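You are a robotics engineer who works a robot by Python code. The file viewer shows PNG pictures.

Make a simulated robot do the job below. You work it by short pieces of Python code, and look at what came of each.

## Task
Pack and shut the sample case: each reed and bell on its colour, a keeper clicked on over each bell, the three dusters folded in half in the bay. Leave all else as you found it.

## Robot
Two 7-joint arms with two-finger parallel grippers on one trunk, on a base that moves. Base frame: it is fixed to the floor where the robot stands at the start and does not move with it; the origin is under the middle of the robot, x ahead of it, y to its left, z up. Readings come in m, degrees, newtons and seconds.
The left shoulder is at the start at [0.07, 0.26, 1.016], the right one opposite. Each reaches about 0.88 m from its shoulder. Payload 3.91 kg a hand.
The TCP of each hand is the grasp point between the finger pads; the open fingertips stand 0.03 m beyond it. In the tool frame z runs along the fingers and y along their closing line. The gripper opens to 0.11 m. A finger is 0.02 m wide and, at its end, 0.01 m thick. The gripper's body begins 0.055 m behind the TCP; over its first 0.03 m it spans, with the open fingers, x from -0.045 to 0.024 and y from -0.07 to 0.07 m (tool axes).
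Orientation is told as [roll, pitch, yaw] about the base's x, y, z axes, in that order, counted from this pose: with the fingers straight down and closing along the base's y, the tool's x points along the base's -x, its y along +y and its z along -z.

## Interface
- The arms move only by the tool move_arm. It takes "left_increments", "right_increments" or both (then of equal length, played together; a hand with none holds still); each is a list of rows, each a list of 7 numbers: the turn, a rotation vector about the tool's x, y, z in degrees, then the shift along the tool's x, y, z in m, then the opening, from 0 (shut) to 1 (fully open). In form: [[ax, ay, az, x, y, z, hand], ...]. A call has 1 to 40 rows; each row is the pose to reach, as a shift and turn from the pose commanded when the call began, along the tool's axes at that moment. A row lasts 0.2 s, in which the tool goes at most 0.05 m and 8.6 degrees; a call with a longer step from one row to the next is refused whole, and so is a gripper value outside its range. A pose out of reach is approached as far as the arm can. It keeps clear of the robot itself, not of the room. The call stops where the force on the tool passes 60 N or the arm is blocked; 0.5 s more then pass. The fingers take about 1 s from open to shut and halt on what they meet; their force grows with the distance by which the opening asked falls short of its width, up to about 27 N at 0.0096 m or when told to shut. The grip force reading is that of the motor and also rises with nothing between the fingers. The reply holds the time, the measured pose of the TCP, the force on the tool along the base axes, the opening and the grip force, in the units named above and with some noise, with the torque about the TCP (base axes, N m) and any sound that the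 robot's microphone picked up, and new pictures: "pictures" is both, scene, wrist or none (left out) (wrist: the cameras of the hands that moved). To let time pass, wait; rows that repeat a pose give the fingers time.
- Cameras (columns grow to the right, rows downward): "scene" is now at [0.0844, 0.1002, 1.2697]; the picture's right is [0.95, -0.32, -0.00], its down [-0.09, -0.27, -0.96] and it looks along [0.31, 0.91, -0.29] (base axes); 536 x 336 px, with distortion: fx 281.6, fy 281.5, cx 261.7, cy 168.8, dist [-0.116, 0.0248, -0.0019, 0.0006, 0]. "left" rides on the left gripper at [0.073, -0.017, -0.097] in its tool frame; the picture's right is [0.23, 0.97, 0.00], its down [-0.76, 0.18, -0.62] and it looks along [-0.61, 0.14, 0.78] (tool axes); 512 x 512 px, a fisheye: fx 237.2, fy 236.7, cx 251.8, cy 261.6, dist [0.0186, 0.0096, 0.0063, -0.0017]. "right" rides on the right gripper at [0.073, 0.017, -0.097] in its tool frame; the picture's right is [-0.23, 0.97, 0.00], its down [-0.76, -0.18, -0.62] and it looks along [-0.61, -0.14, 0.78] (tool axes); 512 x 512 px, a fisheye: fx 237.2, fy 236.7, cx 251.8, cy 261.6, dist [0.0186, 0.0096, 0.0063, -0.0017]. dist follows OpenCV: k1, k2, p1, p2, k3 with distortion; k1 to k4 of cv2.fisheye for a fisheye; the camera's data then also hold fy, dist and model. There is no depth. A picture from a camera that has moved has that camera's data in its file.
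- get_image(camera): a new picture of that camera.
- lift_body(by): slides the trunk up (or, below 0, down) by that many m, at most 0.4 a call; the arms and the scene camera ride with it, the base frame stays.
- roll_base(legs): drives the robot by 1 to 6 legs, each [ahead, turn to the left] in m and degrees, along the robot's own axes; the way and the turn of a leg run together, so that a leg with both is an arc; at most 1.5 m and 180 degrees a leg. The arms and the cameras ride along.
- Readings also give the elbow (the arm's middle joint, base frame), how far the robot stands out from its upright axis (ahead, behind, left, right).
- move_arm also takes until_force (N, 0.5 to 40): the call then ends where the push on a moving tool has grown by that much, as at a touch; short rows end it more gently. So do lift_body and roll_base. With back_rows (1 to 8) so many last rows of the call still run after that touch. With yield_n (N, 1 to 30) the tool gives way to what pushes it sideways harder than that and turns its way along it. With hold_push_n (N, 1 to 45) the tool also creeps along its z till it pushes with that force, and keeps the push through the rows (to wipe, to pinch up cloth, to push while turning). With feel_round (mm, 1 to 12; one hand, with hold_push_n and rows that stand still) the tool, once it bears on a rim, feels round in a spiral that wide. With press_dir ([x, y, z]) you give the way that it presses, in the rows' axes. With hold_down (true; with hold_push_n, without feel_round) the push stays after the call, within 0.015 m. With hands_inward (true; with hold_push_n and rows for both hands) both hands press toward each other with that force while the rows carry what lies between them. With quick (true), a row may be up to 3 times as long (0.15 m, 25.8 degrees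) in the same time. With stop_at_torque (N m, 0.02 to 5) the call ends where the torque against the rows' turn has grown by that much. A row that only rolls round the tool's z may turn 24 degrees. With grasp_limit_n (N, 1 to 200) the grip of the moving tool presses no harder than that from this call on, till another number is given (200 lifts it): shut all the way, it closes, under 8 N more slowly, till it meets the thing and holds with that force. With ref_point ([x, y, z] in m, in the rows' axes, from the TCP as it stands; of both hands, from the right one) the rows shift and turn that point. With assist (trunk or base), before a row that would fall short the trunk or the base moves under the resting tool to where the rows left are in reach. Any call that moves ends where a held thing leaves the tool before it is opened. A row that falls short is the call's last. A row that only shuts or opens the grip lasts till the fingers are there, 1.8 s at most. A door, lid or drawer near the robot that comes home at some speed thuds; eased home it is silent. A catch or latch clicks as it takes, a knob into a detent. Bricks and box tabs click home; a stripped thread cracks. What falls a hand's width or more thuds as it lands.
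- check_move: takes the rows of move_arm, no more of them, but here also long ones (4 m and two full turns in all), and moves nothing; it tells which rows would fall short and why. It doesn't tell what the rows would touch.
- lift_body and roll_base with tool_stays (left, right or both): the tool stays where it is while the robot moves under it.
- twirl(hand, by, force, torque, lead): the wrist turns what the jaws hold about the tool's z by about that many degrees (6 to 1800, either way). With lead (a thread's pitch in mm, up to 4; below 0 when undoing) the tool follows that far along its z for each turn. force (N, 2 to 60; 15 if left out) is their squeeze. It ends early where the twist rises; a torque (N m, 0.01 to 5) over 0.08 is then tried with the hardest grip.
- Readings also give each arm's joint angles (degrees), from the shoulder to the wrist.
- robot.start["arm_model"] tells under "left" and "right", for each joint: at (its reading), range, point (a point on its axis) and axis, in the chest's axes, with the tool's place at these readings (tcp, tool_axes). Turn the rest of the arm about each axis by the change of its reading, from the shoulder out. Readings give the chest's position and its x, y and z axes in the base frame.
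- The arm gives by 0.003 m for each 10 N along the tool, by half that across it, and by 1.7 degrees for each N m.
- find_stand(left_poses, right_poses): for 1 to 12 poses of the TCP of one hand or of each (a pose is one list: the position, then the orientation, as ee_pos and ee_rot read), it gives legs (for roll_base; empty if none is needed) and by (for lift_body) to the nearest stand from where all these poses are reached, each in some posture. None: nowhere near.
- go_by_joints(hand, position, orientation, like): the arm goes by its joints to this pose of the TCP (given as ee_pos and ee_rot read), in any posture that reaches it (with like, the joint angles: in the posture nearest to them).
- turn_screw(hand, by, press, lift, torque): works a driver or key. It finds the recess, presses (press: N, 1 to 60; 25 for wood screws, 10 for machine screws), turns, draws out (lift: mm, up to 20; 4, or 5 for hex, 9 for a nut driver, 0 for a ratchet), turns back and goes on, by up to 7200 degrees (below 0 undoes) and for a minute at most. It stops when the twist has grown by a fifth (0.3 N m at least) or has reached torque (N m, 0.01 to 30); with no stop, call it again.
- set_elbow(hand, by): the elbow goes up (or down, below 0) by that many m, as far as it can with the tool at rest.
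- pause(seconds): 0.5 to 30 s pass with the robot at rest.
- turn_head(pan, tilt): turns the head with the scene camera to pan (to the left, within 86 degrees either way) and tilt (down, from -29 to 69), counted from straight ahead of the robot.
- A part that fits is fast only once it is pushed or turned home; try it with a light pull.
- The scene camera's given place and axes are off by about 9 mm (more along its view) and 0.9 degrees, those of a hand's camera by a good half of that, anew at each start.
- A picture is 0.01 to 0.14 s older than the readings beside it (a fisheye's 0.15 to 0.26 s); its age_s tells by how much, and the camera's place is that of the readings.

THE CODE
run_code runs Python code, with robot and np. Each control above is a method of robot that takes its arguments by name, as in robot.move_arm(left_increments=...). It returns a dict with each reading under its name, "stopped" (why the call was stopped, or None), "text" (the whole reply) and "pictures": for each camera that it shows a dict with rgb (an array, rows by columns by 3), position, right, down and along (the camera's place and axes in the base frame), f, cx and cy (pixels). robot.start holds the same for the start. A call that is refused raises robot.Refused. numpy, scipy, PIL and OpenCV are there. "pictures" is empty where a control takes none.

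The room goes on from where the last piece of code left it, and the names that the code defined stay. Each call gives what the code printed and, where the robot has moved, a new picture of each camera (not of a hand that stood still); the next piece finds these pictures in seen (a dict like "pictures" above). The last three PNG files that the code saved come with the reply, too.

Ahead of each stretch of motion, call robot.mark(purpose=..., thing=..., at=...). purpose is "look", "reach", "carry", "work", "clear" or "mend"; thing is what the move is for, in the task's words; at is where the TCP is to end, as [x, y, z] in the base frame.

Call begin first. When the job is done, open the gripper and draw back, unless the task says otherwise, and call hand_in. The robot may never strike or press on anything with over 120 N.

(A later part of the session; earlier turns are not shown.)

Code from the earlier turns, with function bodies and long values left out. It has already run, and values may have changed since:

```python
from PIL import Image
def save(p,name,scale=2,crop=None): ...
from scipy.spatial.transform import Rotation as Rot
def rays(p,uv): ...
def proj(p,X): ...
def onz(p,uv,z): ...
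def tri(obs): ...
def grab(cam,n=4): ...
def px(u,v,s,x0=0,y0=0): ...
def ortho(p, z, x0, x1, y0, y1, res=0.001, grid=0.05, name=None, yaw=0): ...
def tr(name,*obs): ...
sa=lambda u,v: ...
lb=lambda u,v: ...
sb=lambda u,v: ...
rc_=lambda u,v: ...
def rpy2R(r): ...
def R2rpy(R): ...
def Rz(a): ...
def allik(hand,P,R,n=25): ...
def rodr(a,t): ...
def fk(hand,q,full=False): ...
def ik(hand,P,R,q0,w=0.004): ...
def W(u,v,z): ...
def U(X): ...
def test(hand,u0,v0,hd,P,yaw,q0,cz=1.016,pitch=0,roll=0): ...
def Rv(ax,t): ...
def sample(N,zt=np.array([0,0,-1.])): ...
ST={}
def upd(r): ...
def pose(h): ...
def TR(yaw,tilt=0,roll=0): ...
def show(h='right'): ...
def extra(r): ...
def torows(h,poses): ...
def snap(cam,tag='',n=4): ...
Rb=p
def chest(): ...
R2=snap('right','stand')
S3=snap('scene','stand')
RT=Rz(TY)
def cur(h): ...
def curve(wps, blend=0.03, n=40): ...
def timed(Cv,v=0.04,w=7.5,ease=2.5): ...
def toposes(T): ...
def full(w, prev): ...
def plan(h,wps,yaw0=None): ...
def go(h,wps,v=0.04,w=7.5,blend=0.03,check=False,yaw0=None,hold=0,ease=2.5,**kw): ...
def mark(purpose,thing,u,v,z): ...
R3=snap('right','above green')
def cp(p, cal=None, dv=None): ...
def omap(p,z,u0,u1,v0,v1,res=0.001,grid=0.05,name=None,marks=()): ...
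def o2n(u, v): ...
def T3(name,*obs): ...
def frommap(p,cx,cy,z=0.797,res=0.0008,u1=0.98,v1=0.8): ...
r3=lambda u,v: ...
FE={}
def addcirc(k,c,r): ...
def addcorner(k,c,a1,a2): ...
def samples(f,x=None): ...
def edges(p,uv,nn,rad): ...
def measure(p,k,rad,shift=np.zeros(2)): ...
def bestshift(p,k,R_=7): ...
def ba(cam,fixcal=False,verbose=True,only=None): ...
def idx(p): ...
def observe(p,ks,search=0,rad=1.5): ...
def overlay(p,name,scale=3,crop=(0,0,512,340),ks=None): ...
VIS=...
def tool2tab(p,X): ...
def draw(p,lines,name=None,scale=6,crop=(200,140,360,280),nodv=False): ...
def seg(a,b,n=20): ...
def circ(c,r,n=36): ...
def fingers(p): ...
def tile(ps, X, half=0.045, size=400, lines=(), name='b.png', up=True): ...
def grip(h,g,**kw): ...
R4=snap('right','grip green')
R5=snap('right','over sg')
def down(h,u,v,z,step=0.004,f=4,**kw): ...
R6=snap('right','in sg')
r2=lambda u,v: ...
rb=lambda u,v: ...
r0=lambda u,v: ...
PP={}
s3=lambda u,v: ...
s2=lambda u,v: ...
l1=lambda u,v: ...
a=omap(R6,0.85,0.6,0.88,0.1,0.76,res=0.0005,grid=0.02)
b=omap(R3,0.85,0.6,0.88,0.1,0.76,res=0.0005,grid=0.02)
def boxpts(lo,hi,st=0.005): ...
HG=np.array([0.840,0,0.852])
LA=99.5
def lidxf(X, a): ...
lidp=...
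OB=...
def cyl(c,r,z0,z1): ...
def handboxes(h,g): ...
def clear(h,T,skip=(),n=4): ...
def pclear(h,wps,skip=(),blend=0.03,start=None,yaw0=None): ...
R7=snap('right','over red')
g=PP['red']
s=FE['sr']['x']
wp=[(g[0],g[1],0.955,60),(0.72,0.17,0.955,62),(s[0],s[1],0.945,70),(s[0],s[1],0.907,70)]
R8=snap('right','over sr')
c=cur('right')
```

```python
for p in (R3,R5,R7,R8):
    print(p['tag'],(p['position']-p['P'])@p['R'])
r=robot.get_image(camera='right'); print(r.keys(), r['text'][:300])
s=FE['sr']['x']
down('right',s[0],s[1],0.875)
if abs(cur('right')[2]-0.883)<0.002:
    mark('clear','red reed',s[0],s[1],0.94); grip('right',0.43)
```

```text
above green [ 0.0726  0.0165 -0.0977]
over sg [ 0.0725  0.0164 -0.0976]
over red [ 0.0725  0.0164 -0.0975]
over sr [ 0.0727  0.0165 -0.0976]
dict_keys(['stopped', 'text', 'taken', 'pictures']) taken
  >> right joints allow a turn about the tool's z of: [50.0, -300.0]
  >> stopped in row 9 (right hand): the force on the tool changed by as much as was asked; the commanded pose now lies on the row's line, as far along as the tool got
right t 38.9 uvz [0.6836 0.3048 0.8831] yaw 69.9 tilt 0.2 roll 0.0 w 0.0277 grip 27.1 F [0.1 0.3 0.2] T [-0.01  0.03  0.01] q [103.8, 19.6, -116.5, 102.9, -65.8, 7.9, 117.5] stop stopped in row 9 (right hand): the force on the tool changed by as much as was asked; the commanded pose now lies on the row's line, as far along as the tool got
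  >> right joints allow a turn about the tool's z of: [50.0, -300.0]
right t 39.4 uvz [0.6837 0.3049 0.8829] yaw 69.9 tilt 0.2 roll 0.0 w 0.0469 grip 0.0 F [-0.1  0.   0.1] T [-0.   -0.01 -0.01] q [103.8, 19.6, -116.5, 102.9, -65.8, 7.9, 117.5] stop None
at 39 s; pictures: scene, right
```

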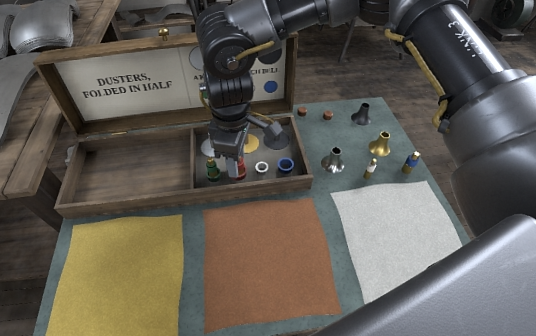

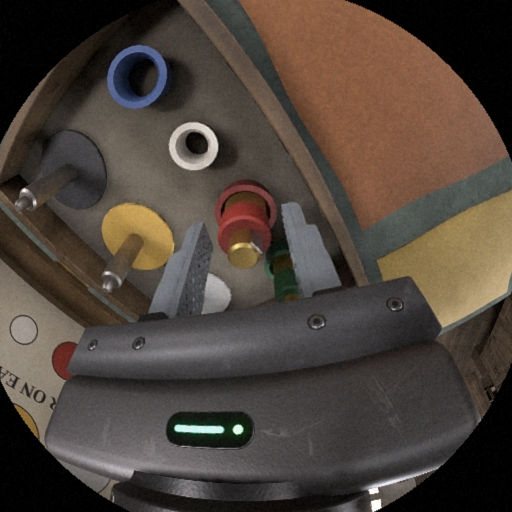

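```python
OB['red']=cyl(FE['sr']['x'],.015,.82,.887)
c=cur('right'); g=PP['white']
wp=[(c[0],c[1],0.945,70),(g[0],g[1],0.945,60,0,0,0.36),(g[0],g[1],0.861,60)]
pclear('right',wp,blend=[0.02,0.035])
mark('reach','white reed',g[0],g[1],0.861)
go('right',wp,blend=[0.02,0.035],ease=3)
R9=snap('right','at white'); del OB['white']
grip('right',0)
assert 0.014<ST['right_width']<0.020
off=np.r_[g[:2]-cur('right')[:2]]; print('offset',off)
s=FE['sw']['x']
wp=[(g[0],g[1],0.945,60),(s[0],s[1],0.945,65),(s[0],s[1],0.907,65)]
mark('carry','white reed',s[0],s[1],0.883)
go('right',wp,v=0.035,blend=[0.03,0.02],ease=3)
R10=snap('right','over sw'); c=cur('right')
tile([R10],[*s[:2],0.85],size=700,lines=[circ(s[:3],s[3]),circ([*c[:2],c[2]-0.0633],0.008)]);
save(R9,'a.png',2.5,(0,0,512,340))
```

```text
clr (0.0086, 'red', 'f2', [0.684, 0.305, 0.885])
   clr (0.0105, 'walls', 'f1', [0.684, 0.305, 0.885])
   clr (0.0109, 'white', 'F2', [0.642, -0.004, 0.861])
   clr (0.0322, 'green', 'f1', [0.684, 0.305, 0.885])
  >> right joints allow a turn about the tool's z of: [70.0, -270.0]
right t 42.6 uvz [ 0.6421 -0.0038  0.8612] yaw 60.1 tilt -0.2 roll 0.0 w 0.0407 grip 0.1 F [ 0.   0.  -0.1] T [ 0.01 -0.    0.  ] q [112.3, 66.6, -129.8, 121.6, -69.3, -2.4, 96.8] stop None
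  >> right joints allow a turn about the tool's z of: [70.0, -270.0]
right t 43.4 uvz [ 0.6413 -0.0033  0.8611] yaw 60.1 tilt -0.2 roll 0.0 w 0.0156 grip 26.9 F [-0.2 -0.   0.1] T [ 0.02 -0.01  0.  ] q [112.3, 66.6, -129.8, 121.7, -69.3, -2.5, 96.9] stop None
offset [ 0.0006 -0.0004]
  >> right joints allow a turn about the tool's z of: [50.0, -300.0]
right t 46.7 uvz [0.6847 0.2492 0.9079] yaw 64.7 tilt -0.1 roll 0.1 w 0.0156 grip 26.7 F [ 0.   0.  -0.2] T [ 0.02 -0.01 -0.01] q [108.1, 27.7, -117.7, 109.5, -66.9, 9.0, 120.4] stop None
at 47 s; pictures: scene, right, b.png, a.png
```

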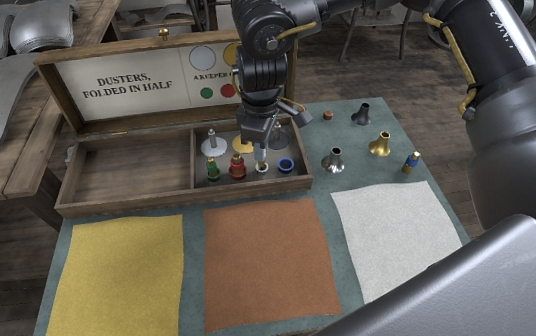

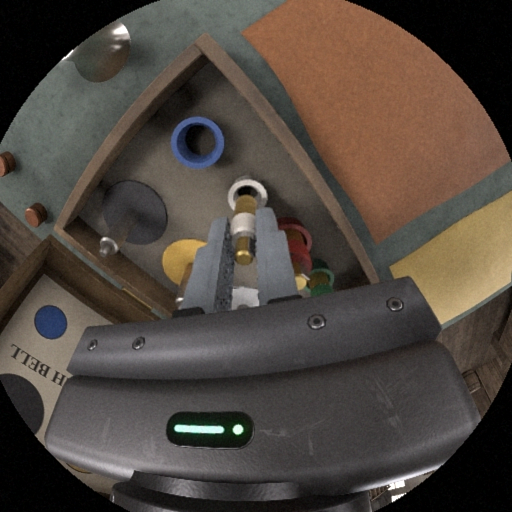

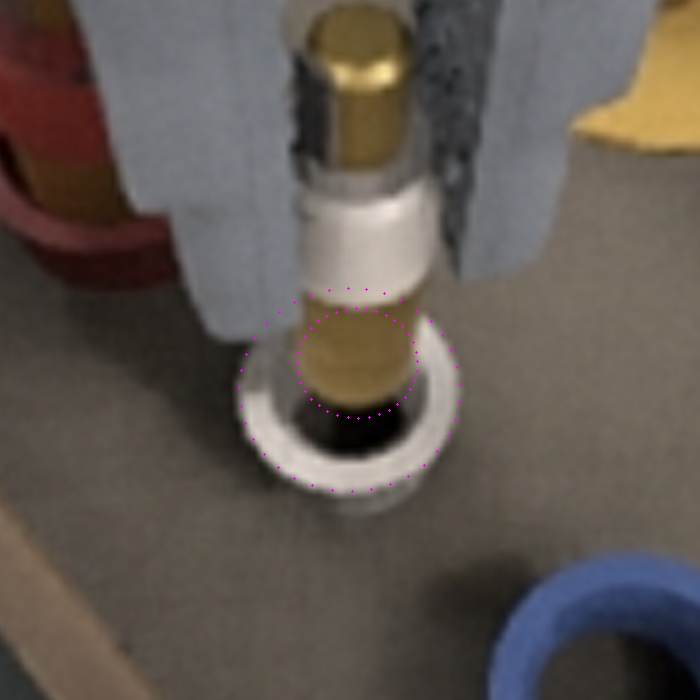

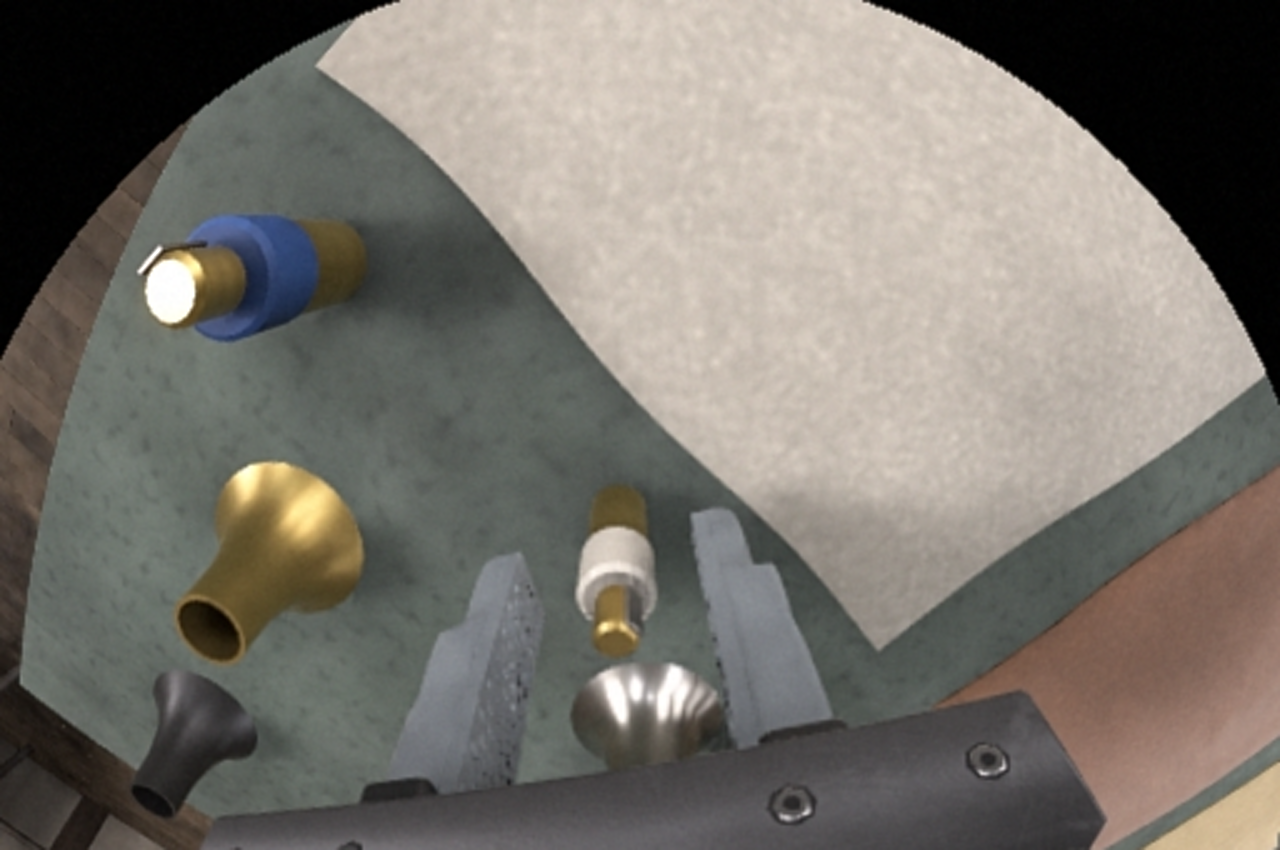

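```python
s=FE['sw']['x']
down('right',s[0]-0.0004,s[1]-0.0008,0.875)
if abs(cur('right')[2]-0.883)<0.002:
    mark('clear','white reed',s[0],s[1],0.94); grip('right',0.3)
    OB['white']=cyl(s,.009,.82,.887)
    r9=lambda u,v:(R9,px(u,v,2.5))
    PP['blue']=T3('blue',r2(1375,574),rb(606,97),r9(170,291))
    c=cur('right'); g=PP['blue']
    wp=[(c[0],c[1],0.945,65),(g[0],g[1],0.94,60,0,0,0.42),(g[0],g[1],0.861,60)]
    pclear('right',wp,blend=[0.02,0.035]); go('right',wp,blend=[0.02,0.035],check=True)
    C,A=chest()
    for yaw,tilt in((60,0),(60,10),(30,10),(90,-10),(0,-10),(120,-10)):
        for z in (0.94,0.861):
            q,e,m,el=ik('right',A.T@(W(g[0],g[1],z)-C),A.T@TR(yaw,tilt),ST['right_joint angles'],w=0.002); print(yaw,tilt,z,q.round(0),round(e,4),round(m))
```

```text
>> right joints allow a turn about the tool's z of: [50.0, -300.0]
  >> stopped in row 9 (right hand): the force on the tool changed by as much as was asked; the commanded pose now lies on the row's line, as far along as the tool got
right t 49.0 uvz [0.6831 0.2486 0.883 ] yaw 64.7 tilt -0.1 roll 0.1 w 0.0156 grip 26.6 F [-0.3 -0.1  0.2] T [ 0.03 -0.02  0.  ] q [105.0, 27.5, -118.2, 108.9, -65.9, 6.1, 120.0] stop stopped in row 9 (right hand): the force on the tool changed by as much as was asked; the commanded pose now lies on the row's line, as far along as the tool got
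  >> right joints allow a turn about the tool's z of: [50.0, -300.0]
right t 49.7 uvz [0.6832 0.2487 0.8829] yaw 64.7 tilt -0.1 roll 0.1 w 0.0326 grip 0.0 F [ 0.1 -0.  -0.1] T [0. 0. 0.] q [105.0, 27.5, -118.2, 108.8, -65.9, 6.1, 120.0] stop None
blue [ 0.644  -0.1126  0.863 ] [[np.float64(-0.1), np.float64(0.3)], [np.float64(-0.2), np.float64(-0.4)], [np.float64(0.5), np.float64(0.1)]]
   clr (0.0074, 'white', 'f2', [0.683, 0.249, 0.9])
   clr (0.0102, 'blue', 'F1', [0.644, -0.113, 0.861])
   clr (0.0166, 'walls', 'f1', [0.683, 0.249, 0.885])
   clr (0.0264, 'red', 'F1', [0.683, 0.249, 0.885])
CHECK 15 every row is in reach
60 0 0.94 [ 145.   79. -147.  114.  -84.    8.   76.] 0.0023 0
60 0 0.861 [ 100.   83. -110.  111.  -80.   -2.   73.] 0.0 4
60 10 0.94 [ 152.   87. -147.  113.  -84.    8.   70.] 0.0082 0
60 10 0.861 [ 59.  89. -67. 111. -73.   1.  66.] 0.0 11
30 10 0.94 [ 152.   87. -147.  117.  -84.    2.  104.] 0.0107 0
30 10 0.861 [ 37.  90. -46. 115. -72.  -6.  99.] 0.0 12
90 -10 0.94 [ 140.   72. -147.  117.  -84.    3.   54.] 0.0039 0
90 -10 0.861 [ 112.   76. -127.  114.  -82.   -8.   52.] 0.0 2
0 -10 0.94 [ 138.   71. -147.  106.  -84.   17.  132.] 0.0004 0
0 -10 0.861 [ 111.   75. -126.  103.  -81.    8.  131.] 0.0 3
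120 -10 0.94 [ 143.   75. -147.  120.  -84.   -2.   25.] 0.0048 0
120 -10 0.861 [ 106.   80. -118.  117.  -82.  -13.   22.] 0.0 2
at 50 s; pictures: scene, right
```

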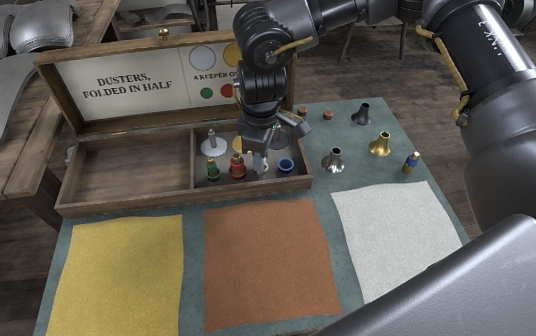

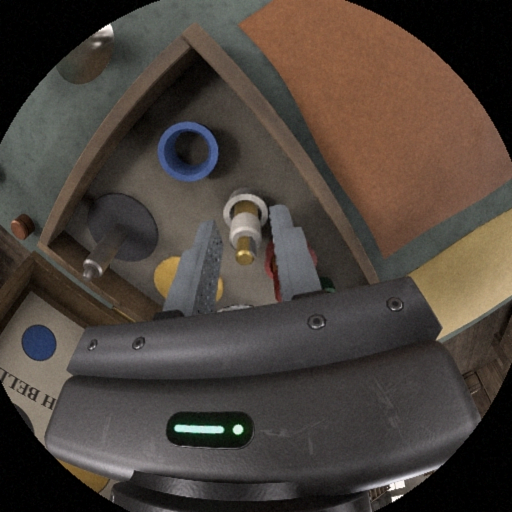

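```python
c=cur('right'); g=PP['blue']
wp=[(c[0],c[1],0.945,65),(0.665,0.05,0.94,62,0,0,0.38),(g[0],g[1],0.912,60,0,0,0.42),(g[0],g[1],0.861,60)]
bl=[0.02,0.05,0.015]
pclear('right',wp,blend=bl)
mark('reach','blue reed',g[0],g[1],0.861)
go('right',wp,blend=bl,ease=3)
R11=snap('right','at blue')
assert np.linalg.norm(cur('right')[:2]-g[:2])<0.003
del OB['blue']
grip('right',0)
assert 0.022<ST['right_width']<0.028
off=np.r_[g[:2]-cur('right')[:2]]; print('offset',off)
s=FE['sb']['x']
wp=[(g[0],g[1],0.905,60),(0.655,0.0,0.94,60),(s[0],s[1],0.945,62),(s[0],s[1],0.907,62)]
mark('carry','blue reed',s[0],s[1],0.883)
go('right',wp,v=0.035,blend=[0.025,0.04,0.02],ease=3)
R12=snap('right','over sb'); c=cur('right')
tile([R12],[*s[:2],0.85],size=700,lines=[circ(s[:3],s[3]),circ([*c[:2],c[2]-0.0633],0.0115)]);
```

```text
clr (0.0074, 'white', 'f2', [0.683, 0.249, 0.9])
   clr (0.0102, 'blue', 'F1', [0.644, -0.113, 0.861])
   clr (0.0166, 'walls', 'f1', [0.683, 0.249, 0.885])
   clr (0.0264, 'red', 'F1', [0.683, 0.249, 0.885])
  >> right joints allow a turn about the tool's z of: [100.0, -240.0]
right t 53.2 uvz [ 0.6444 -0.1132  0.8608] yaw 60.3 tilt -0.2 roll 0.0 w 0.0455 grip 0.0 F [ 0.   0.1 -0.2] T [-0.01  0.01  0.  ] q [116.2, 81.2, -129.1, 110.7, -76.5, -1.1, 73.1] stop None
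  >> right joints allow a turn about the tool's z of: [100.0, -240.0]
right t 53.9 uvz [ 0.6447 -0.1131  0.8607] yaw 60.3 tilt -0.1 roll -0.0 w 0.0238 grip 26.7 F [-0.2  0.2  0.4] T [0.01 0.01 0.  ] q [116.2, 81.2, -129.1, 110.7, -76.4, -1.0, 73.1] stop None
offset [-0.0007  0.0005]
  >> right joints allow a turn about the tool's z of: [50.0, -290.0]
right t 57.2 uvz [0.6845 0.1933 0.9081] yaw 61.8 tilt -0.1 roll -0.2 w 0.0238 grip 27.2 F [-0.  -0.1 -0.4] T [ 0.01 -0.02 -0.01] q [109.2, 36.0, -118.8, 114.0, -68.3, 7.2, 119.0] stop None
at 57 s; pictures: scene, right, b.png
```

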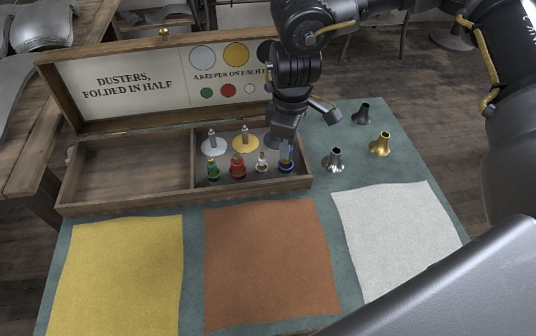

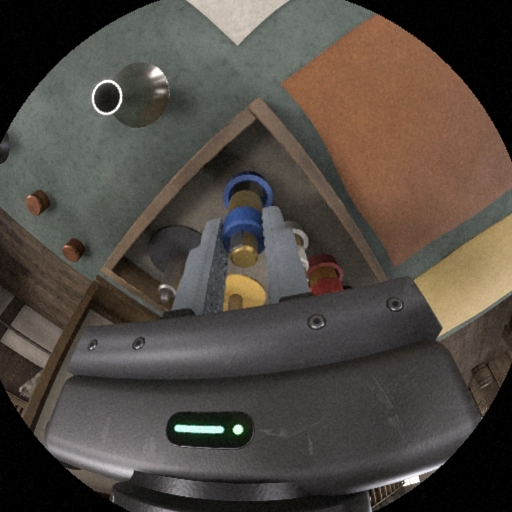

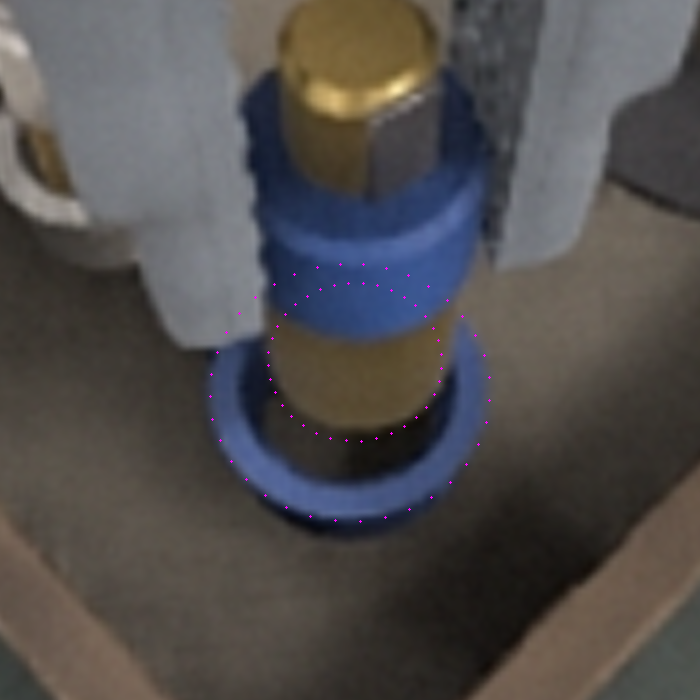

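```python
s=FE['sb']['x']
down('right',s[0]-0.0002,s[1]-0.0004,0.875)
if abs(cur('right')[2]-0.883)<0.002:
    mark('clear','blue reed',s[0],s[1],0.94); grip('right',0.38)
    OB['blue']=cyl(s,.013,.82,.887)
R13=snap('right','blue released')
for p,ks in((R7,['sb','sw','w1']),(R8,['sb','sw','dk','dg','o4','y3']),(R9,['w1','w2']),(R10,['sb','dk','o2','o4','o1']),(R12,['w1','o2','o4'])):
    observe(p,ks,search=2); VIS.append((p,ks))
VIS+= [(R4,['sg','sr','o1','o4','y3']),(R5,['sg','sr','sw','ds','dg','dk','o4','y3'])]
r7=lambda u,v:(R7,np.array([u,v])); 
PP['black']=T3('black',r7(43,150),r9(155,798)); PP['k2']=T3('k2',r7(130,213),(R12,(35,204)),r0(667,790)); PP['k1']=T3('k1',(R12,(71,253)),r0(735,772),(R10,(33,217)))
for k in('silver','gold','black'):
    addcirc(k+'T',PP[k],0.0105); addcirc(k+'B',[*PP[k][:2],0.8],0.029)
ims=[]
for k,ps in(('silver',[R7,R12,Rb,R9]),('gold',[R7,R9,Rb,R11]),('black',[R7,R9,R11,R13])):
    g=PP[k][:2]; ims.append(tile(ps,[*g,0.825],size=370,name=None,lines=[circ([*g,z],r_) for z,r_ in((0.7995,0.029),(0.8485,0.0105))]))
Image.fromarray(np.concatenate(ims,0)).save('a.png')
g=FE['dg']['x'][:2]
tile([R5,R6,R8,R3],[*g,0.865],half=0.03,size=370,name='b.png',lines=[circ([*g,z],r_) for z,r_ in((0.87,0.0065),(0.885,0.003))]);
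```

```text
>> right joints allow a turn about the tool's z of: [50.0, -290.0]
  >> stopped in row 9 (right hand): the force on the tool changed by as much as was asked; the commanded pose now lies on the row's line, as far along as the tool got
right t 59.5 uvz [0.6823 0.1927 0.8826] yaw 61.8 tilt -0.1 roll -0.1 w 0.0238 grip 27.1 F [-0.2  0.2  0.5] T [-0.02  0.03  0.  ] q [105.9, 35.9, -119.3, 113.3, -67.0, 4.1, 118.5] stop stopped in row 9 (right hand): the force on the tool changed by as much as was asked; the commanded pose now lies on the row's line, as far along as the tool got
  >> right joints allow a turn about the tool's z of: [50.0, -290.0]
right t 60.0 uvz [0.6825 0.1927 0.8824] yaw 61.8 tilt -0.1 roll -0.1 w 0.0418 grip 0.1 F [-0.2  0.2  0.1] T [-0.01 -0.03  0.  ] q [105.9, 35.9, -119.3, 113.3, -67.0, 4.1, 118.5] stop None
black [ 0.8426 -0.0683  0.8472] [[np.float64(-0.2), np.float64(0.0)], [np.float64(0.1), np.float64(-0.0)]]
k2 [0.8653 0.0285 0.8095] [[np.float64(0.4), np.float64(-0.1)], [np.float64(0.9), np.float64(-1.0)], [np.float64(0.2), np.float64(0.7)]]
k1 [0.8935 0.0983 0.8098] [[np.float64(0.7), np.float64(-1.2)], [np.float64(0.5), np.float64(0.9)], [np.float64(0.6), np.float64(-0.4)]]
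at 60 s; pictures: scene, right, a.png, b.png
```

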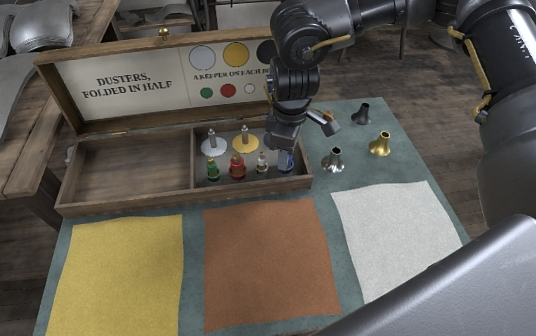

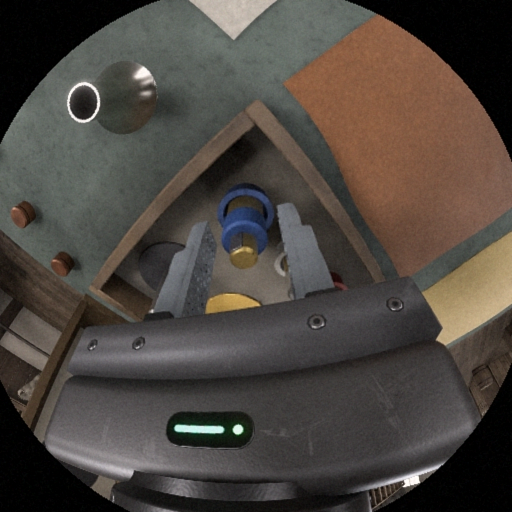

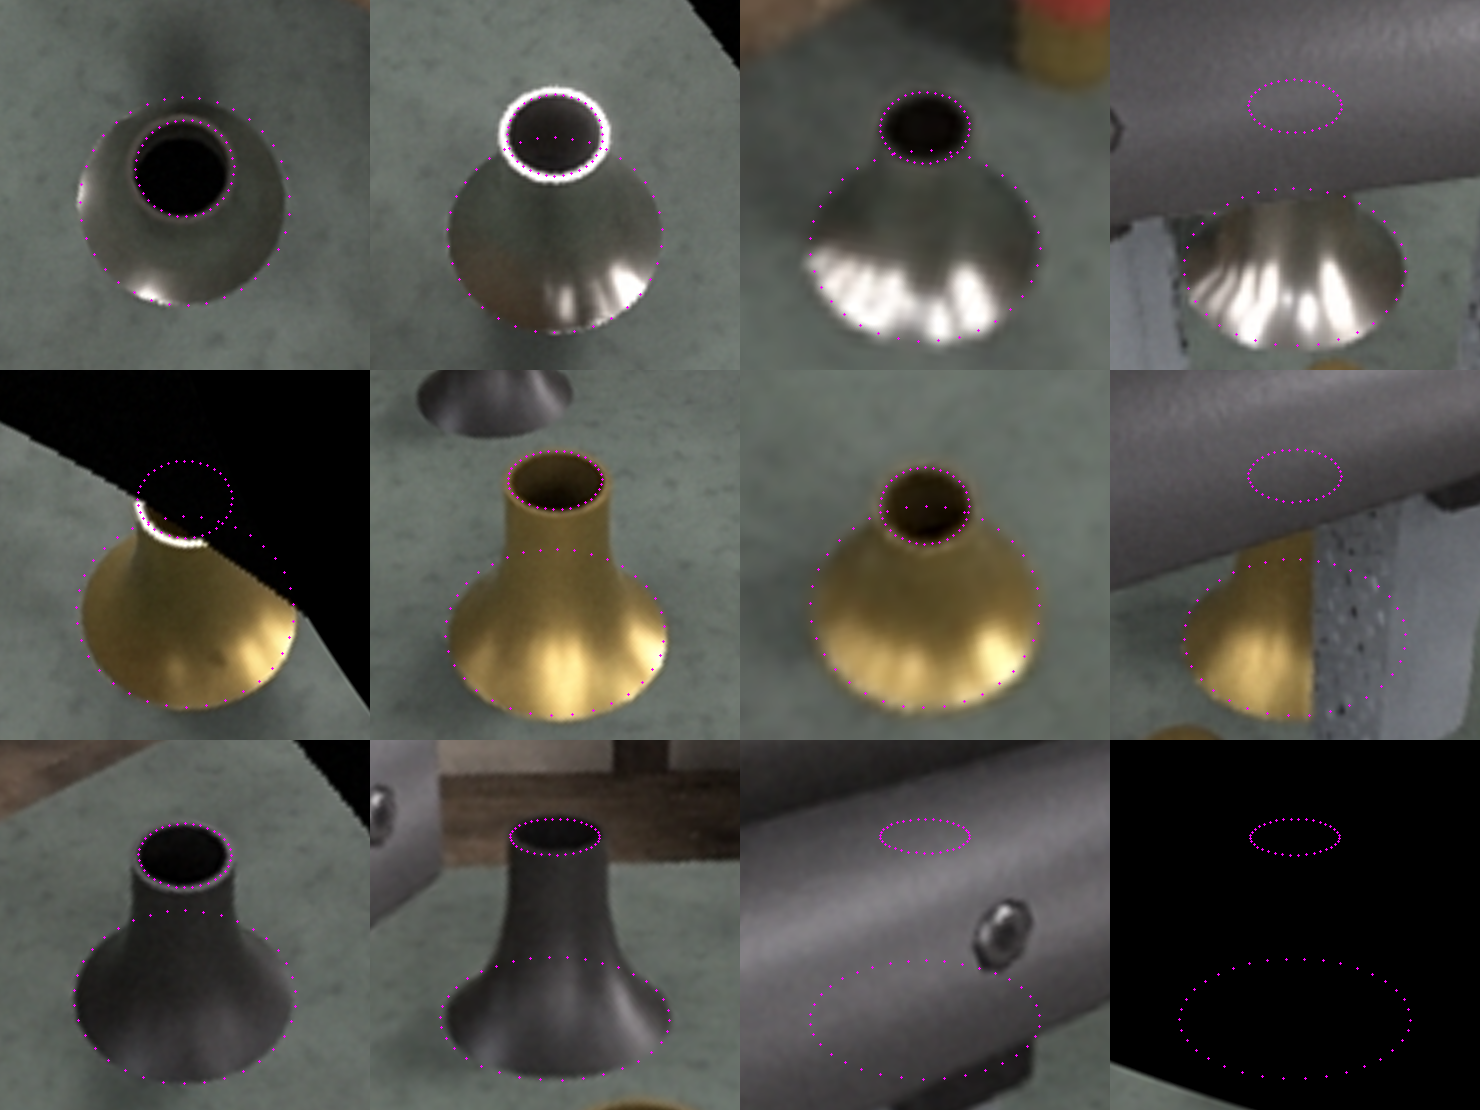

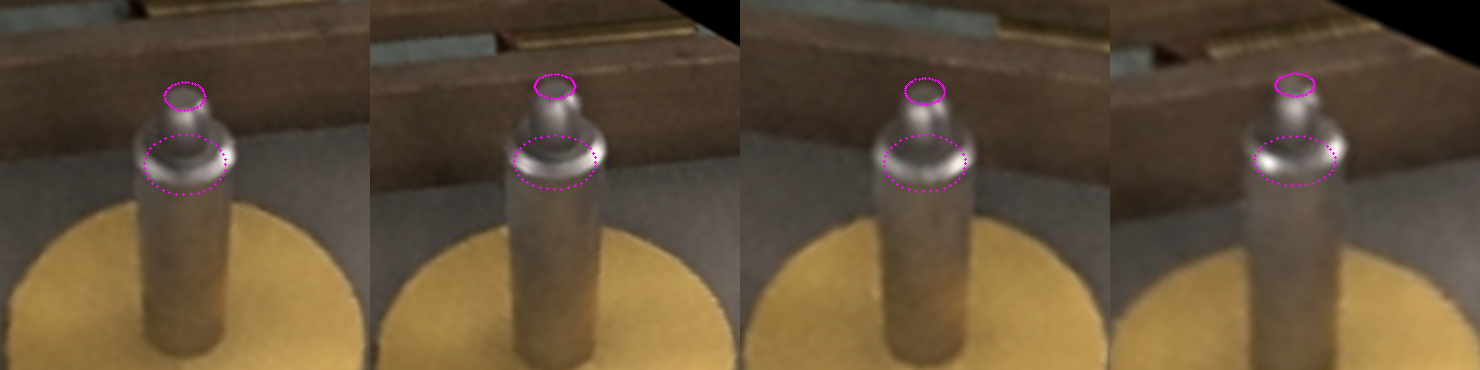

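```python
for p,ks in((R7,['silverT','silverB','blackT','blackB']),(R9,['goldT','goldB','blackB']),(Rb,['silverT','goldT','goldB','silverB']),(R12,['silverB']),(R13,['silverB','w1','o2','o4'])):
    observe(p,ks,search=0); VIS.append((p,ks))
ba('right',verbose=False)
for p,ks in VIS: observe(p,ks)
ba('right')
c=cur('right'); g=FE['silverT']['x'][:2]*0.5+FE['silverB']['x'][:2]*0.5; print(g)
wp=[(c[0],c[1],0.94,62),(g[0],g[1],0.935,25,0,0,0.42),(g[0],g[1],0.864,20)]
pclear('right',wp,blend=[0.02,0.03])
s=FE['ds']['x']
wp2=[(g[0],g[1],0.97,20),(0.74,0.2,0.972,20),(s[0],s[1],0.972,20),(s[0],s[1],0.935,20)]
pclear('right',wp2,blend=[0.035,0.04,0.012],start=(g[0],g[1],0.864,20,0,0,0.21),skip=('silver',))
```

```text
cal mm [4.3698 1.4595 0.502 ] deg [-0.1472  0.0907  0.5877] sd [0.3291 1.8351 2.2804] [0.0569 0.0543 0.0604]
 view 1 start [-0.36  0.21  0.31] [-0.03  0.14  0.05]
 view 2 back [-0.05  0.55  0.28] [ 0.05 -0.06  0.21]
 view 5 stand [ 0.12 -0.15 -0.13] [ 0.06  0.06 -0.01]
 view 8 above green [-0.35  0.15 -0.1 ] [-0.03  0.01 -0.09]
 view 9 grip green [-0.17  0.16 -0.36] [-0.02 -0.01 -0.02]
 view 10 over sg [ 0.19  0.07 -0.07] [-0.02  0.02 -0.01]
 view 12 over red [0.21 0.01 1.03] [ 0.05 -0.05  0.05]
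 view 13 over sr [-0.11 -0.07 -0.05] [ 0.01  0.03 -0.  ]
 view 14 at white [ 0.27  0.27 -0.27] [0.07 0.05 0.04]
 view 15 over sw [-0.02 -0.41  0.21] [0.   0.01 0.01]
 view 17 over sb [-0.08 -0.2  -0.17] [-0.03  0.03 -0.03]
 view 18 blue released [ 0.05 -0.02 -0.22] [ 0.    0.01 -0.02]
  blackB [ 0.8443 -0.0689  0.7982  0.0287] [0.8 0.6 3. ] 2
  blackT [ 0.843  -0.0684  0.8485  0.011 ] [11.1  9.1 13.7] 1
  dg [0.7774 0.2762 0.8237 0.0337] [0.4 0.4 2.9] 6
  dk [0.7772 0.1963 0.8221 0.0344] [0.4 0.4 2.9] 6
  ds [0.7779 0.3559 0.8238 0.0337] [0.5 0.4 2.9] 4
  goldB [ 0.728  -0.0748  0.7973  0.029 ] [0.7 0.5 3. ] 2
  goldT [ 0.728  -0.0748  0.8479  0.0103] [0.6 0.5 2.9] 2
  o1 [ 0.6121  0.3948  0.8002  3.2347 -1.5636] [0.4 0.4 2.9] 6
  o2 [0.6064 0.1454 0.8003 3.134  1.5835] [0.4 0.4 2.9] 6
  o4 [ 0.3593  0.4037  0.7997 -0.1066 -1.4079] [0.8 0.5 3. ] 9
  sb [0.6831 0.193  0.8376 0.0191] [0.4 0.4 2.9] 6
  sg [0.6841 0.361  0.8379 0.017 ] [0.4 0.4 2.9] 5
  silverB [0.6949 0.0673 0.7989 0.0288] [0.4 0.4 2.9] 4
  silverT [0.6949 0.0674 0.8489 0.0102] [0.4 0.4 2.9] 2
  sr [0.6838 0.305  0.8378 0.021 ] [0.4 0.4 2.9] 5
  sw [0.6834 0.249  0.8378 0.0151] [0.4 0.4 2.9] 7
  w1 [ 0.6105  0.1     0.8002  3.2391 -1.5731] [0.4 0.4 2.9] 7
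  w2 [ 0.6047 -0.1502  0.8005  3.1341  1.5949] [0.6 0.7 3. ] 4
  w3 [ 0.3519 -0.1415  0.8002 -0.014   1.4324] [0.7 0.6 3. ] 3
  y1 [ 0.6143  0.6898  0.8007  3.2303 -1.5627] [0.9 1.2 3.1] 2
  y2 [0.6086 0.4402 0.8008 3.1502 1.5843] [0.6 0.5 3. ] 3
  y3 [0.3554 0.4487 0.8005 0.0038 1.3969] [0.7 0.6 3. ] 6
  y4 [ 0.3615  0.6992  0.8002 -0.1242 -1.3956] [1.  1.4 3. ] 3
[0.6949 0.0674]
   clr (0.0074, 'blue', 'f2', [0.682, 0.193, 0.899])
   clr (0.01, 'silver', 'f1', [0.695, 0.067, 0.864])
   clr (0.012, 'walls', 'f1', [0.682, 0.193, 0.884])
   clr (0.0314, 'white', 'F1', [0.682, 0.193, 0.884])
   clr (0.0205, 'ds', 'f1', [0.778, 0.356, 0.935])
   clr (0.0289, 'lid', 'body2', [0.778, 0.356, 0.962])
   clr (0.0465, 'walls', 'F1', [0.695, 0.067, 0.866])
   clr (0.0518, 'blue', 'body', [0.695, 0.067, 0.866])
at 60 s; pictures: none, as the robot has not moved
```

```python
mark('reach','silver bell',g[0],g[1],0.864)
go('right',wp,blend=[0.02,0.03],ease=3,v=0.035)
del OB['silver']
grip('right',0)
assert 0.018<ST['right_width']<0.028
off=np.r_[g[:2]-cur('right')[:2]]; print('offset',off)
mark('carry','silver bell',s[0],s[1],0.889)
go('right',wp2[:-1]+[(s[0],s[1],0.945,20)],v=0.035,blend=[0.035,0.04,0.012],ease=3)
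R14=snap('right','silver over post'); c=cur('right')
tile([R14],[*s[:2],0.89],half=0.06,size=700,lines=[circ(s[:3],s[3]),circ([*c[:2],c[2]-0.0655],0.029),circ([*c[:2],c[2]-0.0155],0.0103),circ([*s[:2],0.885],0.003)]);
S4=snap('scene','silver lifted'); save(S4,'a.png',6,(180,80,440,200))
```

```text
>> right joints allow a turn about the tool's z of: [30.0, -310.0]
right t 62.6 uvz [0.6955 0.0662 0.8633] yaw 20.3 tilt 0.1 roll 0.2 w 0.0447 grip 0.1 F [-0.2 -0.1  0.2] T [ 0.01 -0.03 -0.01] q [106.2, 53.8, -122.8, 112.1, -68.2, 1.7, 140.9] stop None
  >> right joints allow a turn about the tool's z of: [30.0, -310.0]
right t 63.4 uvz [0.6953 0.0665 0.8643] yaw 20.1 tilt 0.1 roll 0.1 w 0.0235 grip 27.2 F [-0.   0.2  1.8] T [-0.03 -0.03  0.  ] q [106.2, 53.8, -122.7, 112.1, -68.3, 1.7, 141.2] stop None
offset [-0.0004  0.0009]
  >> right joints allow a turn about the tool's z of: [30.0, -340.0]
right t 66.9 uvz [0.778  0.3572 0.9441] yaw 20.1 tilt 0.1 roll 0.1 w 0.0235 grip 27.4 F [-0.1  0.2 -0.4] T [-0.02 -0.03 -0.01] q [107.3, 8.2, -118.8, 71.5, -70.1, 24.5, 148.6] stop None
at 67 s; pictures: scene, right, b.png, a.png
```

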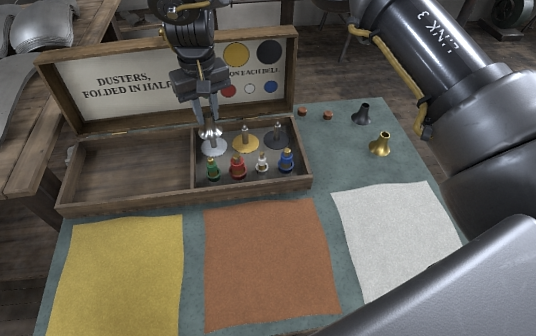

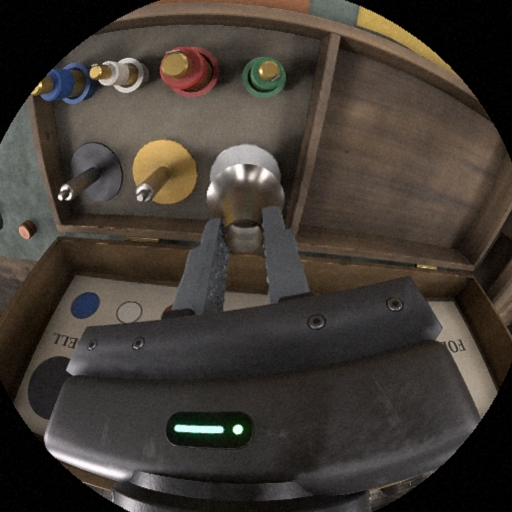

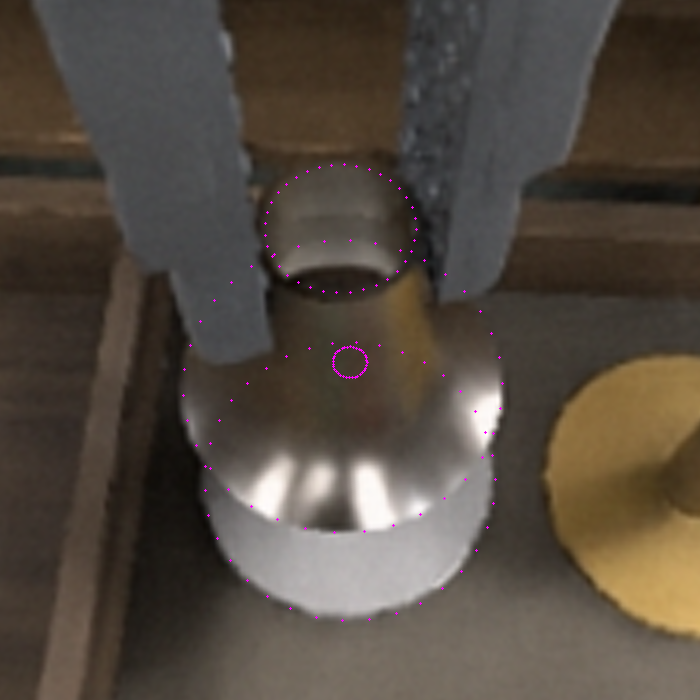

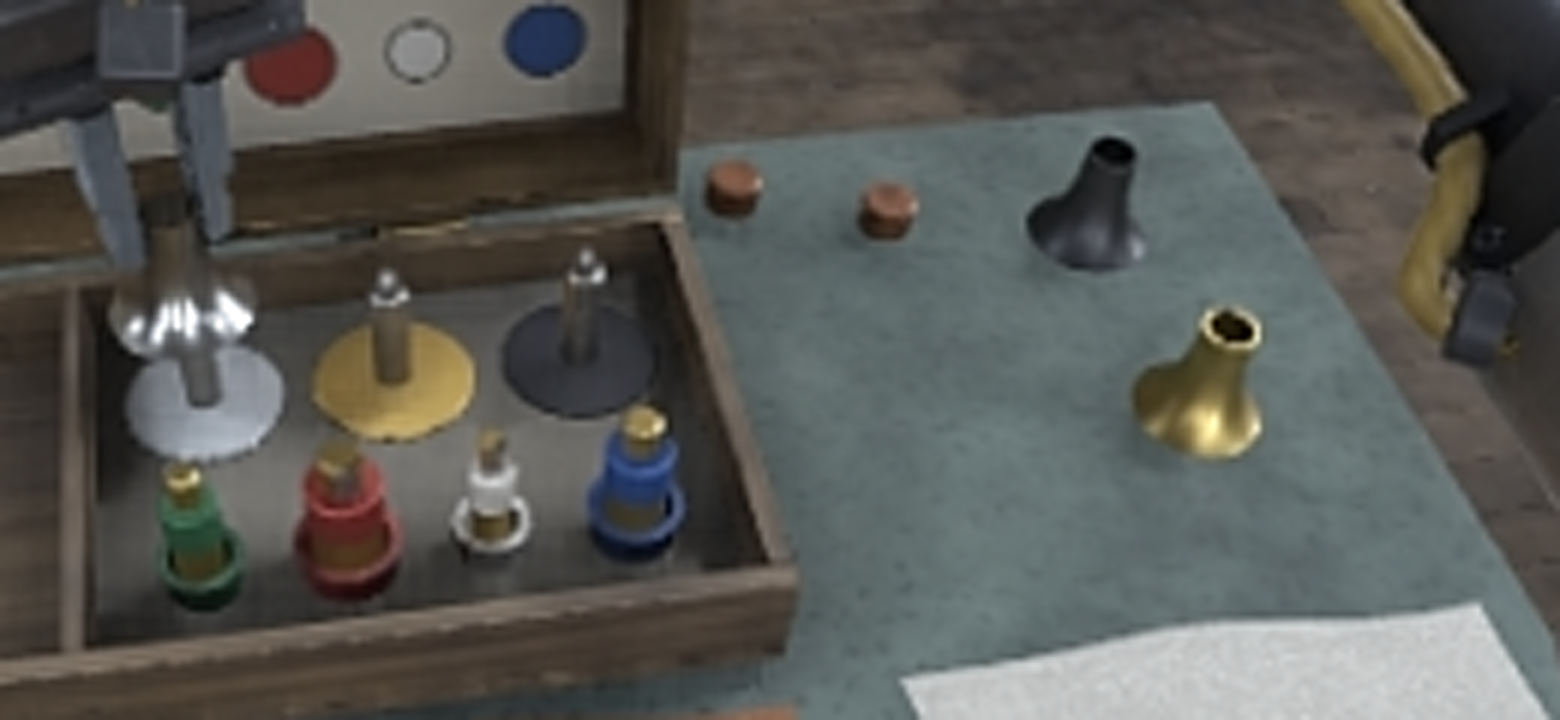

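```python
CMD={'right':pose('right'),'left':pose('left')}
CMD['right']=(W(s[0]+0.0,s[1]+0.0004,0.9447),TR(20))
def torows(h,poses):
    P0_,R0_=CMD[h]; rows=[]
    for P,R,g in poses:
        rows.append([float(x) for x in np.r_[np.degrees(Rot.from_matrix(R0_.T@R).as_rotvec()),R0_.T@(P-P0_),np.clip(g,0,1)]])
    return rows
def resync(*hs):
    for h in hs: CMD[h]=pose(h)
def after(h,poses,r,al=0.2):
    P,R=pose(h)
    if r['stopped'] is None and np.linalg.norm(P-poses[-1][0])<0.004:
        Pc,Rc=poses[-1][:2]
    else:
        Ps=np.array([CMD[h][0]]+[p[0] for p in poses]); best=(9,P)
        for a,b in zip(Ps[:-1],Ps[1:]):
            t=np.clip((P-a)@(b-a)/max((b-a)@(b-a),1e-12),0,1); x=a+t*(b-a); d=np.linalg.norm(x-P)
            if d<best[0]: best=(d,x)
        Pc=best[1] if best[0]<0.003 else P; Rc=R
    if np.linalg.norm(ST[h+'_contact_force'])>2.5: al=0
    CMD[h]=(Pc+al*(P-Pc),Rot.from_rotvec(al*Rot.from_matrix(R@Rc.T).as_rotvec()).as_matrix()@Rc)
def ccur(h):
    P,R=CMD[h]; e=R2rpy(RT.T@R); return np.r_[U(P),e[2],-e[1],e[0],ST.get(h+'_cmdg',1.0)]
def plan(h,wps,yaw0=None):
    c=ccur(h)
    ref=yaw0 if yaw0 is not None else next((w[3] for w in wps if len(w)>3 and w[3] is not None),c[3])
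    c[3]+=360*np.round((ref-c[3])/360)
    L=[c]
    for w in wps: L.append(full(w,L[-1]))
    return L
def play(Ts,check=False,nocheck=False,**kw):
    ps={h:toposes(T) for h,T in Ts.items()}; a={h+'_increments':torows(h,p) for h,p in ps.items()}
    if not nocheck:
        c=robot.check_move(**a)['text']
        if check or 'every row is in reach' not in c:
            print('CHECK',len(list(a.values())[0]),c)
            if check: return None
            raise RuntimeError('not in reach')
    r=upd(robot.move_arm(**a,**kw)); extra(r)
    for h in Ts: ST[h+'_cmdg']=float(Ts[h][-1][6]); after(h,ps[h],r); show(h)
    return r
def go(h,wps,v=0.04,w=7.5,blend=0.03,check=False,yaw0=None,hold=0,ease=3,**kw):
    T=timed(curve(plan(h,wps,yaw0),blend),v,w,ease)
    if hold: T=np.r_[T,np.repeat(T[-1:],hold,0)]
    return play({h:T},check,**kw)
def down(h,u,v,z,step=0.004,f=4,**kw):
    c=ccur(h); n=int(np.ceil((c[2]-z)/step)); T=[]
    for i in range(1,n+1):
        x=c.copy(); x[2]=c[2]+(z-c[2])*i/n; t=min(1,i/2); x[0]+=(u-c[0])*t; x[1]+=(v-c[1])*t; T.append(x)
    return play({h:np.array(T)},until_force=f,**kw)
def extra(r):
    keys=('t:','left_','right_','trunk travel','robot x','stands out','chest','head pan','right joints allow','left joints allow')
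    for l in r['text'].split('\n'):
        if l.strip() and not l.startswith(keys): print('  >>',l)
def show(h='right'):
    P,R=pose(h); e=R2rpy(RT.T@R)
    print(h,'t',ST['t'],'uvz',U(P),'yaw %.1f tilt %.1f roll %.1f'%(e[2],-e[1],e[0]),'w',ST[h+'_width'],'grip',ST[h+'_finger_force'],'F',U(ST[h+'_contact_force']).round(1),'T',U(ST[h+'_wrist_torque']).round(2),'q',[round(x) for x in ST[h+'_joint angles']])
down('right',s[0],s[1],0.882,step=0.005)
R15=snap('right','silver seated'); c=cur('right')
tile([R15],[*s[:2],0.86],half=0.05,size=700,lines=[circ(s[:3],s[3]),circ([*s[:2],0.885],0.003)]);
```

```text
>> stopped in row 13 (right hand): the force on the tool changed by as much as was asked; the commanded pose now lies on the row's line, as far along as the tool got
right t 70.2 uvz [0.7786 0.3565 0.8891] yaw 20.1 tilt 0.2 roll 0.1 w 0.0235 grip 27.0 F [-0.2  0.1  0. ] T [ 0.   -0.04  0.  ] q [102, 8, -121, 71, -66, 21, 150]
at 70 s; pictures: scene, right, b.png
```

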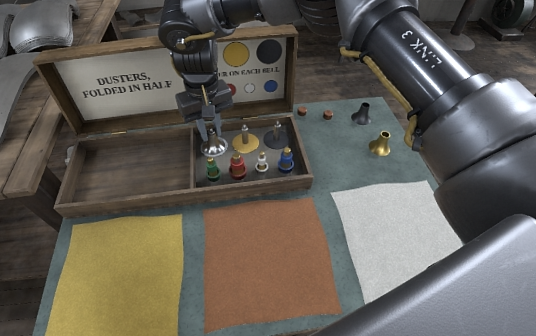

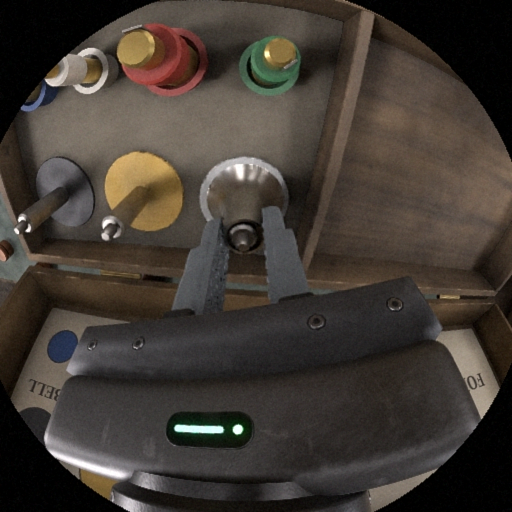

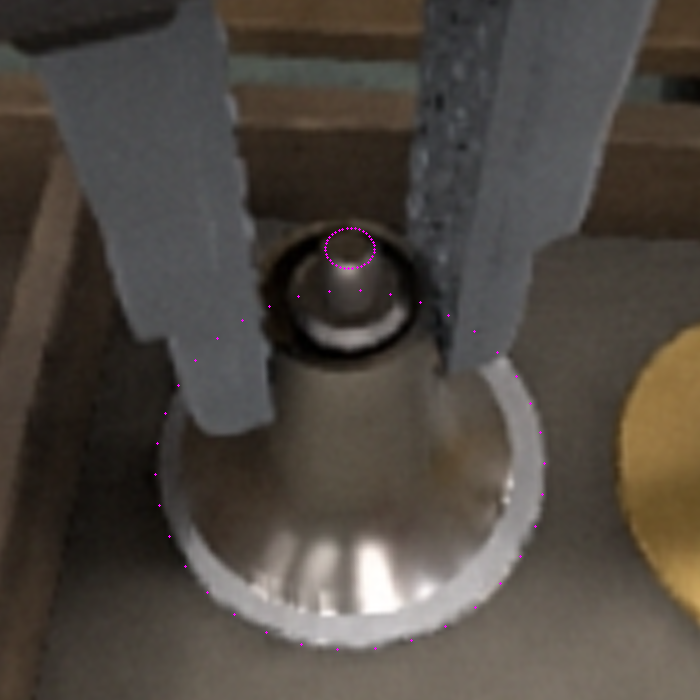

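```python
mark('clear','silver bell',s[0],s[1],0.94); grip('right',0.38)
OB['ds']=np.r_[OB['ds'],cyl(s,.013,.83,.875)]
c=ccur('right'); g=FE['goldT']['x'][:2]
wp=[(c[0],c[1],0.945,20),(0.745,0.1,0.94,20),(g[0],g[1],0.92,20,0,0,0.42),(g[0],g[1],0.864,20)]; bl=[0.018,0.05,0.025]
pclear('right',wp,blend=bl)
mark('reach','gold bell',g[0],g[1],0.864)
go('right',wp,blend=bl)
R16=snap('right','at gold')
assert np.linalg.norm(cur('right')[:2]-g[:2])<0.003
del OB['gold']
grip('right',0)
assert 0.018<ST['right_width']<0.028
off=np.r_[g[:2]-cur('right')[:2]]; print('offset',off)
s=FE['dg']['x']
wp2=[(g[0],g[1],0.93,20),(0.745,0.07,0.972,20),(s[0],s[1],0.972,20),(s[0],s[1],0.945,20)]; bl=[0.03,0.04,0.012]
pclear('right',wp2,blend=bl)
mark('carry','gold bell',s[0],s[1],0.889)
go('right',wp2,v=0.035,blend=bl)
R17=snap('right','gold over post'); c=cur('right')
tile([R17],[*s[:2],0.89],half=0.06,size=700,lines=[circ(s[:3],s[3]),circ([*c[:2],c[2]-0.0655],0.029),circ([*c[:2],c[2]-0.0155],0.0103),circ([*s[:2],0.885],0.003)]);
S5=snap('scene','gold lifted'); save(S5,'a.png',6,(180,80,440,200))
```

```text
right t 70.8 uvz [0.7782 0.3556 0.889 ] yaw 20.1 tilt 0.2 roll 0.1 w 0.0416 grip 0.0 F [-0.2 -0.   0.1] T [ 0.01 -0.04  0.  ] q [102, 8, -121, 71, -66, 21, 150]
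   clr (0.0078, 'ds', 'f2', [0.778, 0.356, 0.897])
   clr (0.0098, 'gold', 'f1', [0.728, -0.075, 0.872])
   clr (0.0185, 'walls', 'f1', [0.778, 0.356, 0.891])
   clr (0.0271, 'dk', 'f2', [0.759, 0.21, 0.942])
right t 74.5 uvz [ 0.7275 -0.0752  0.8646] yaw 19.7 tilt -0.1 roll -0.0 w 0.0447 grip 0.0 F [ 0.1 -0.   0.1] T [ 0.01  0.02 -0.01] q [112, 66, -130, 96, -69, 6, 114]
right t 75.3 uvz [ 0.727  -0.075   0.8644] yaw 19.7 tilt -0.1 roll -0.1 w 0.0235 grip 26.9 F [-0.3 -0.3  0.5] T [-0.01 -0.05  0.  ] q [112, 66, -130, 97, -69, 6, 114]
offset [0.001  0.0002]
   clr (0.0294, 'lid', 'body2', [0.777, 0.276, 0.962])
   clr (0.03, 'dg', 'f2', [0.777, 0.276, 0.945])
   clr (0.057, 'dk', 'f2', [0.766, 0.203, 0.972])
   clr (0.0673, 'ds', 'f1', [0.777, 0.276, 0.945])
right t 79.0 uvz [0.7771 0.2768 0.9452] yaw 19.7 tilt -0.1 roll -0.1 w 0.0235 grip 27.2 F [-0.2  0.2 -0.4] T [-0.01 -0.03 -0.01] q [110, 20, -120, 83, -70, 21, 148]
at 79 s; pictures: scene, right, b.png, a.png
```

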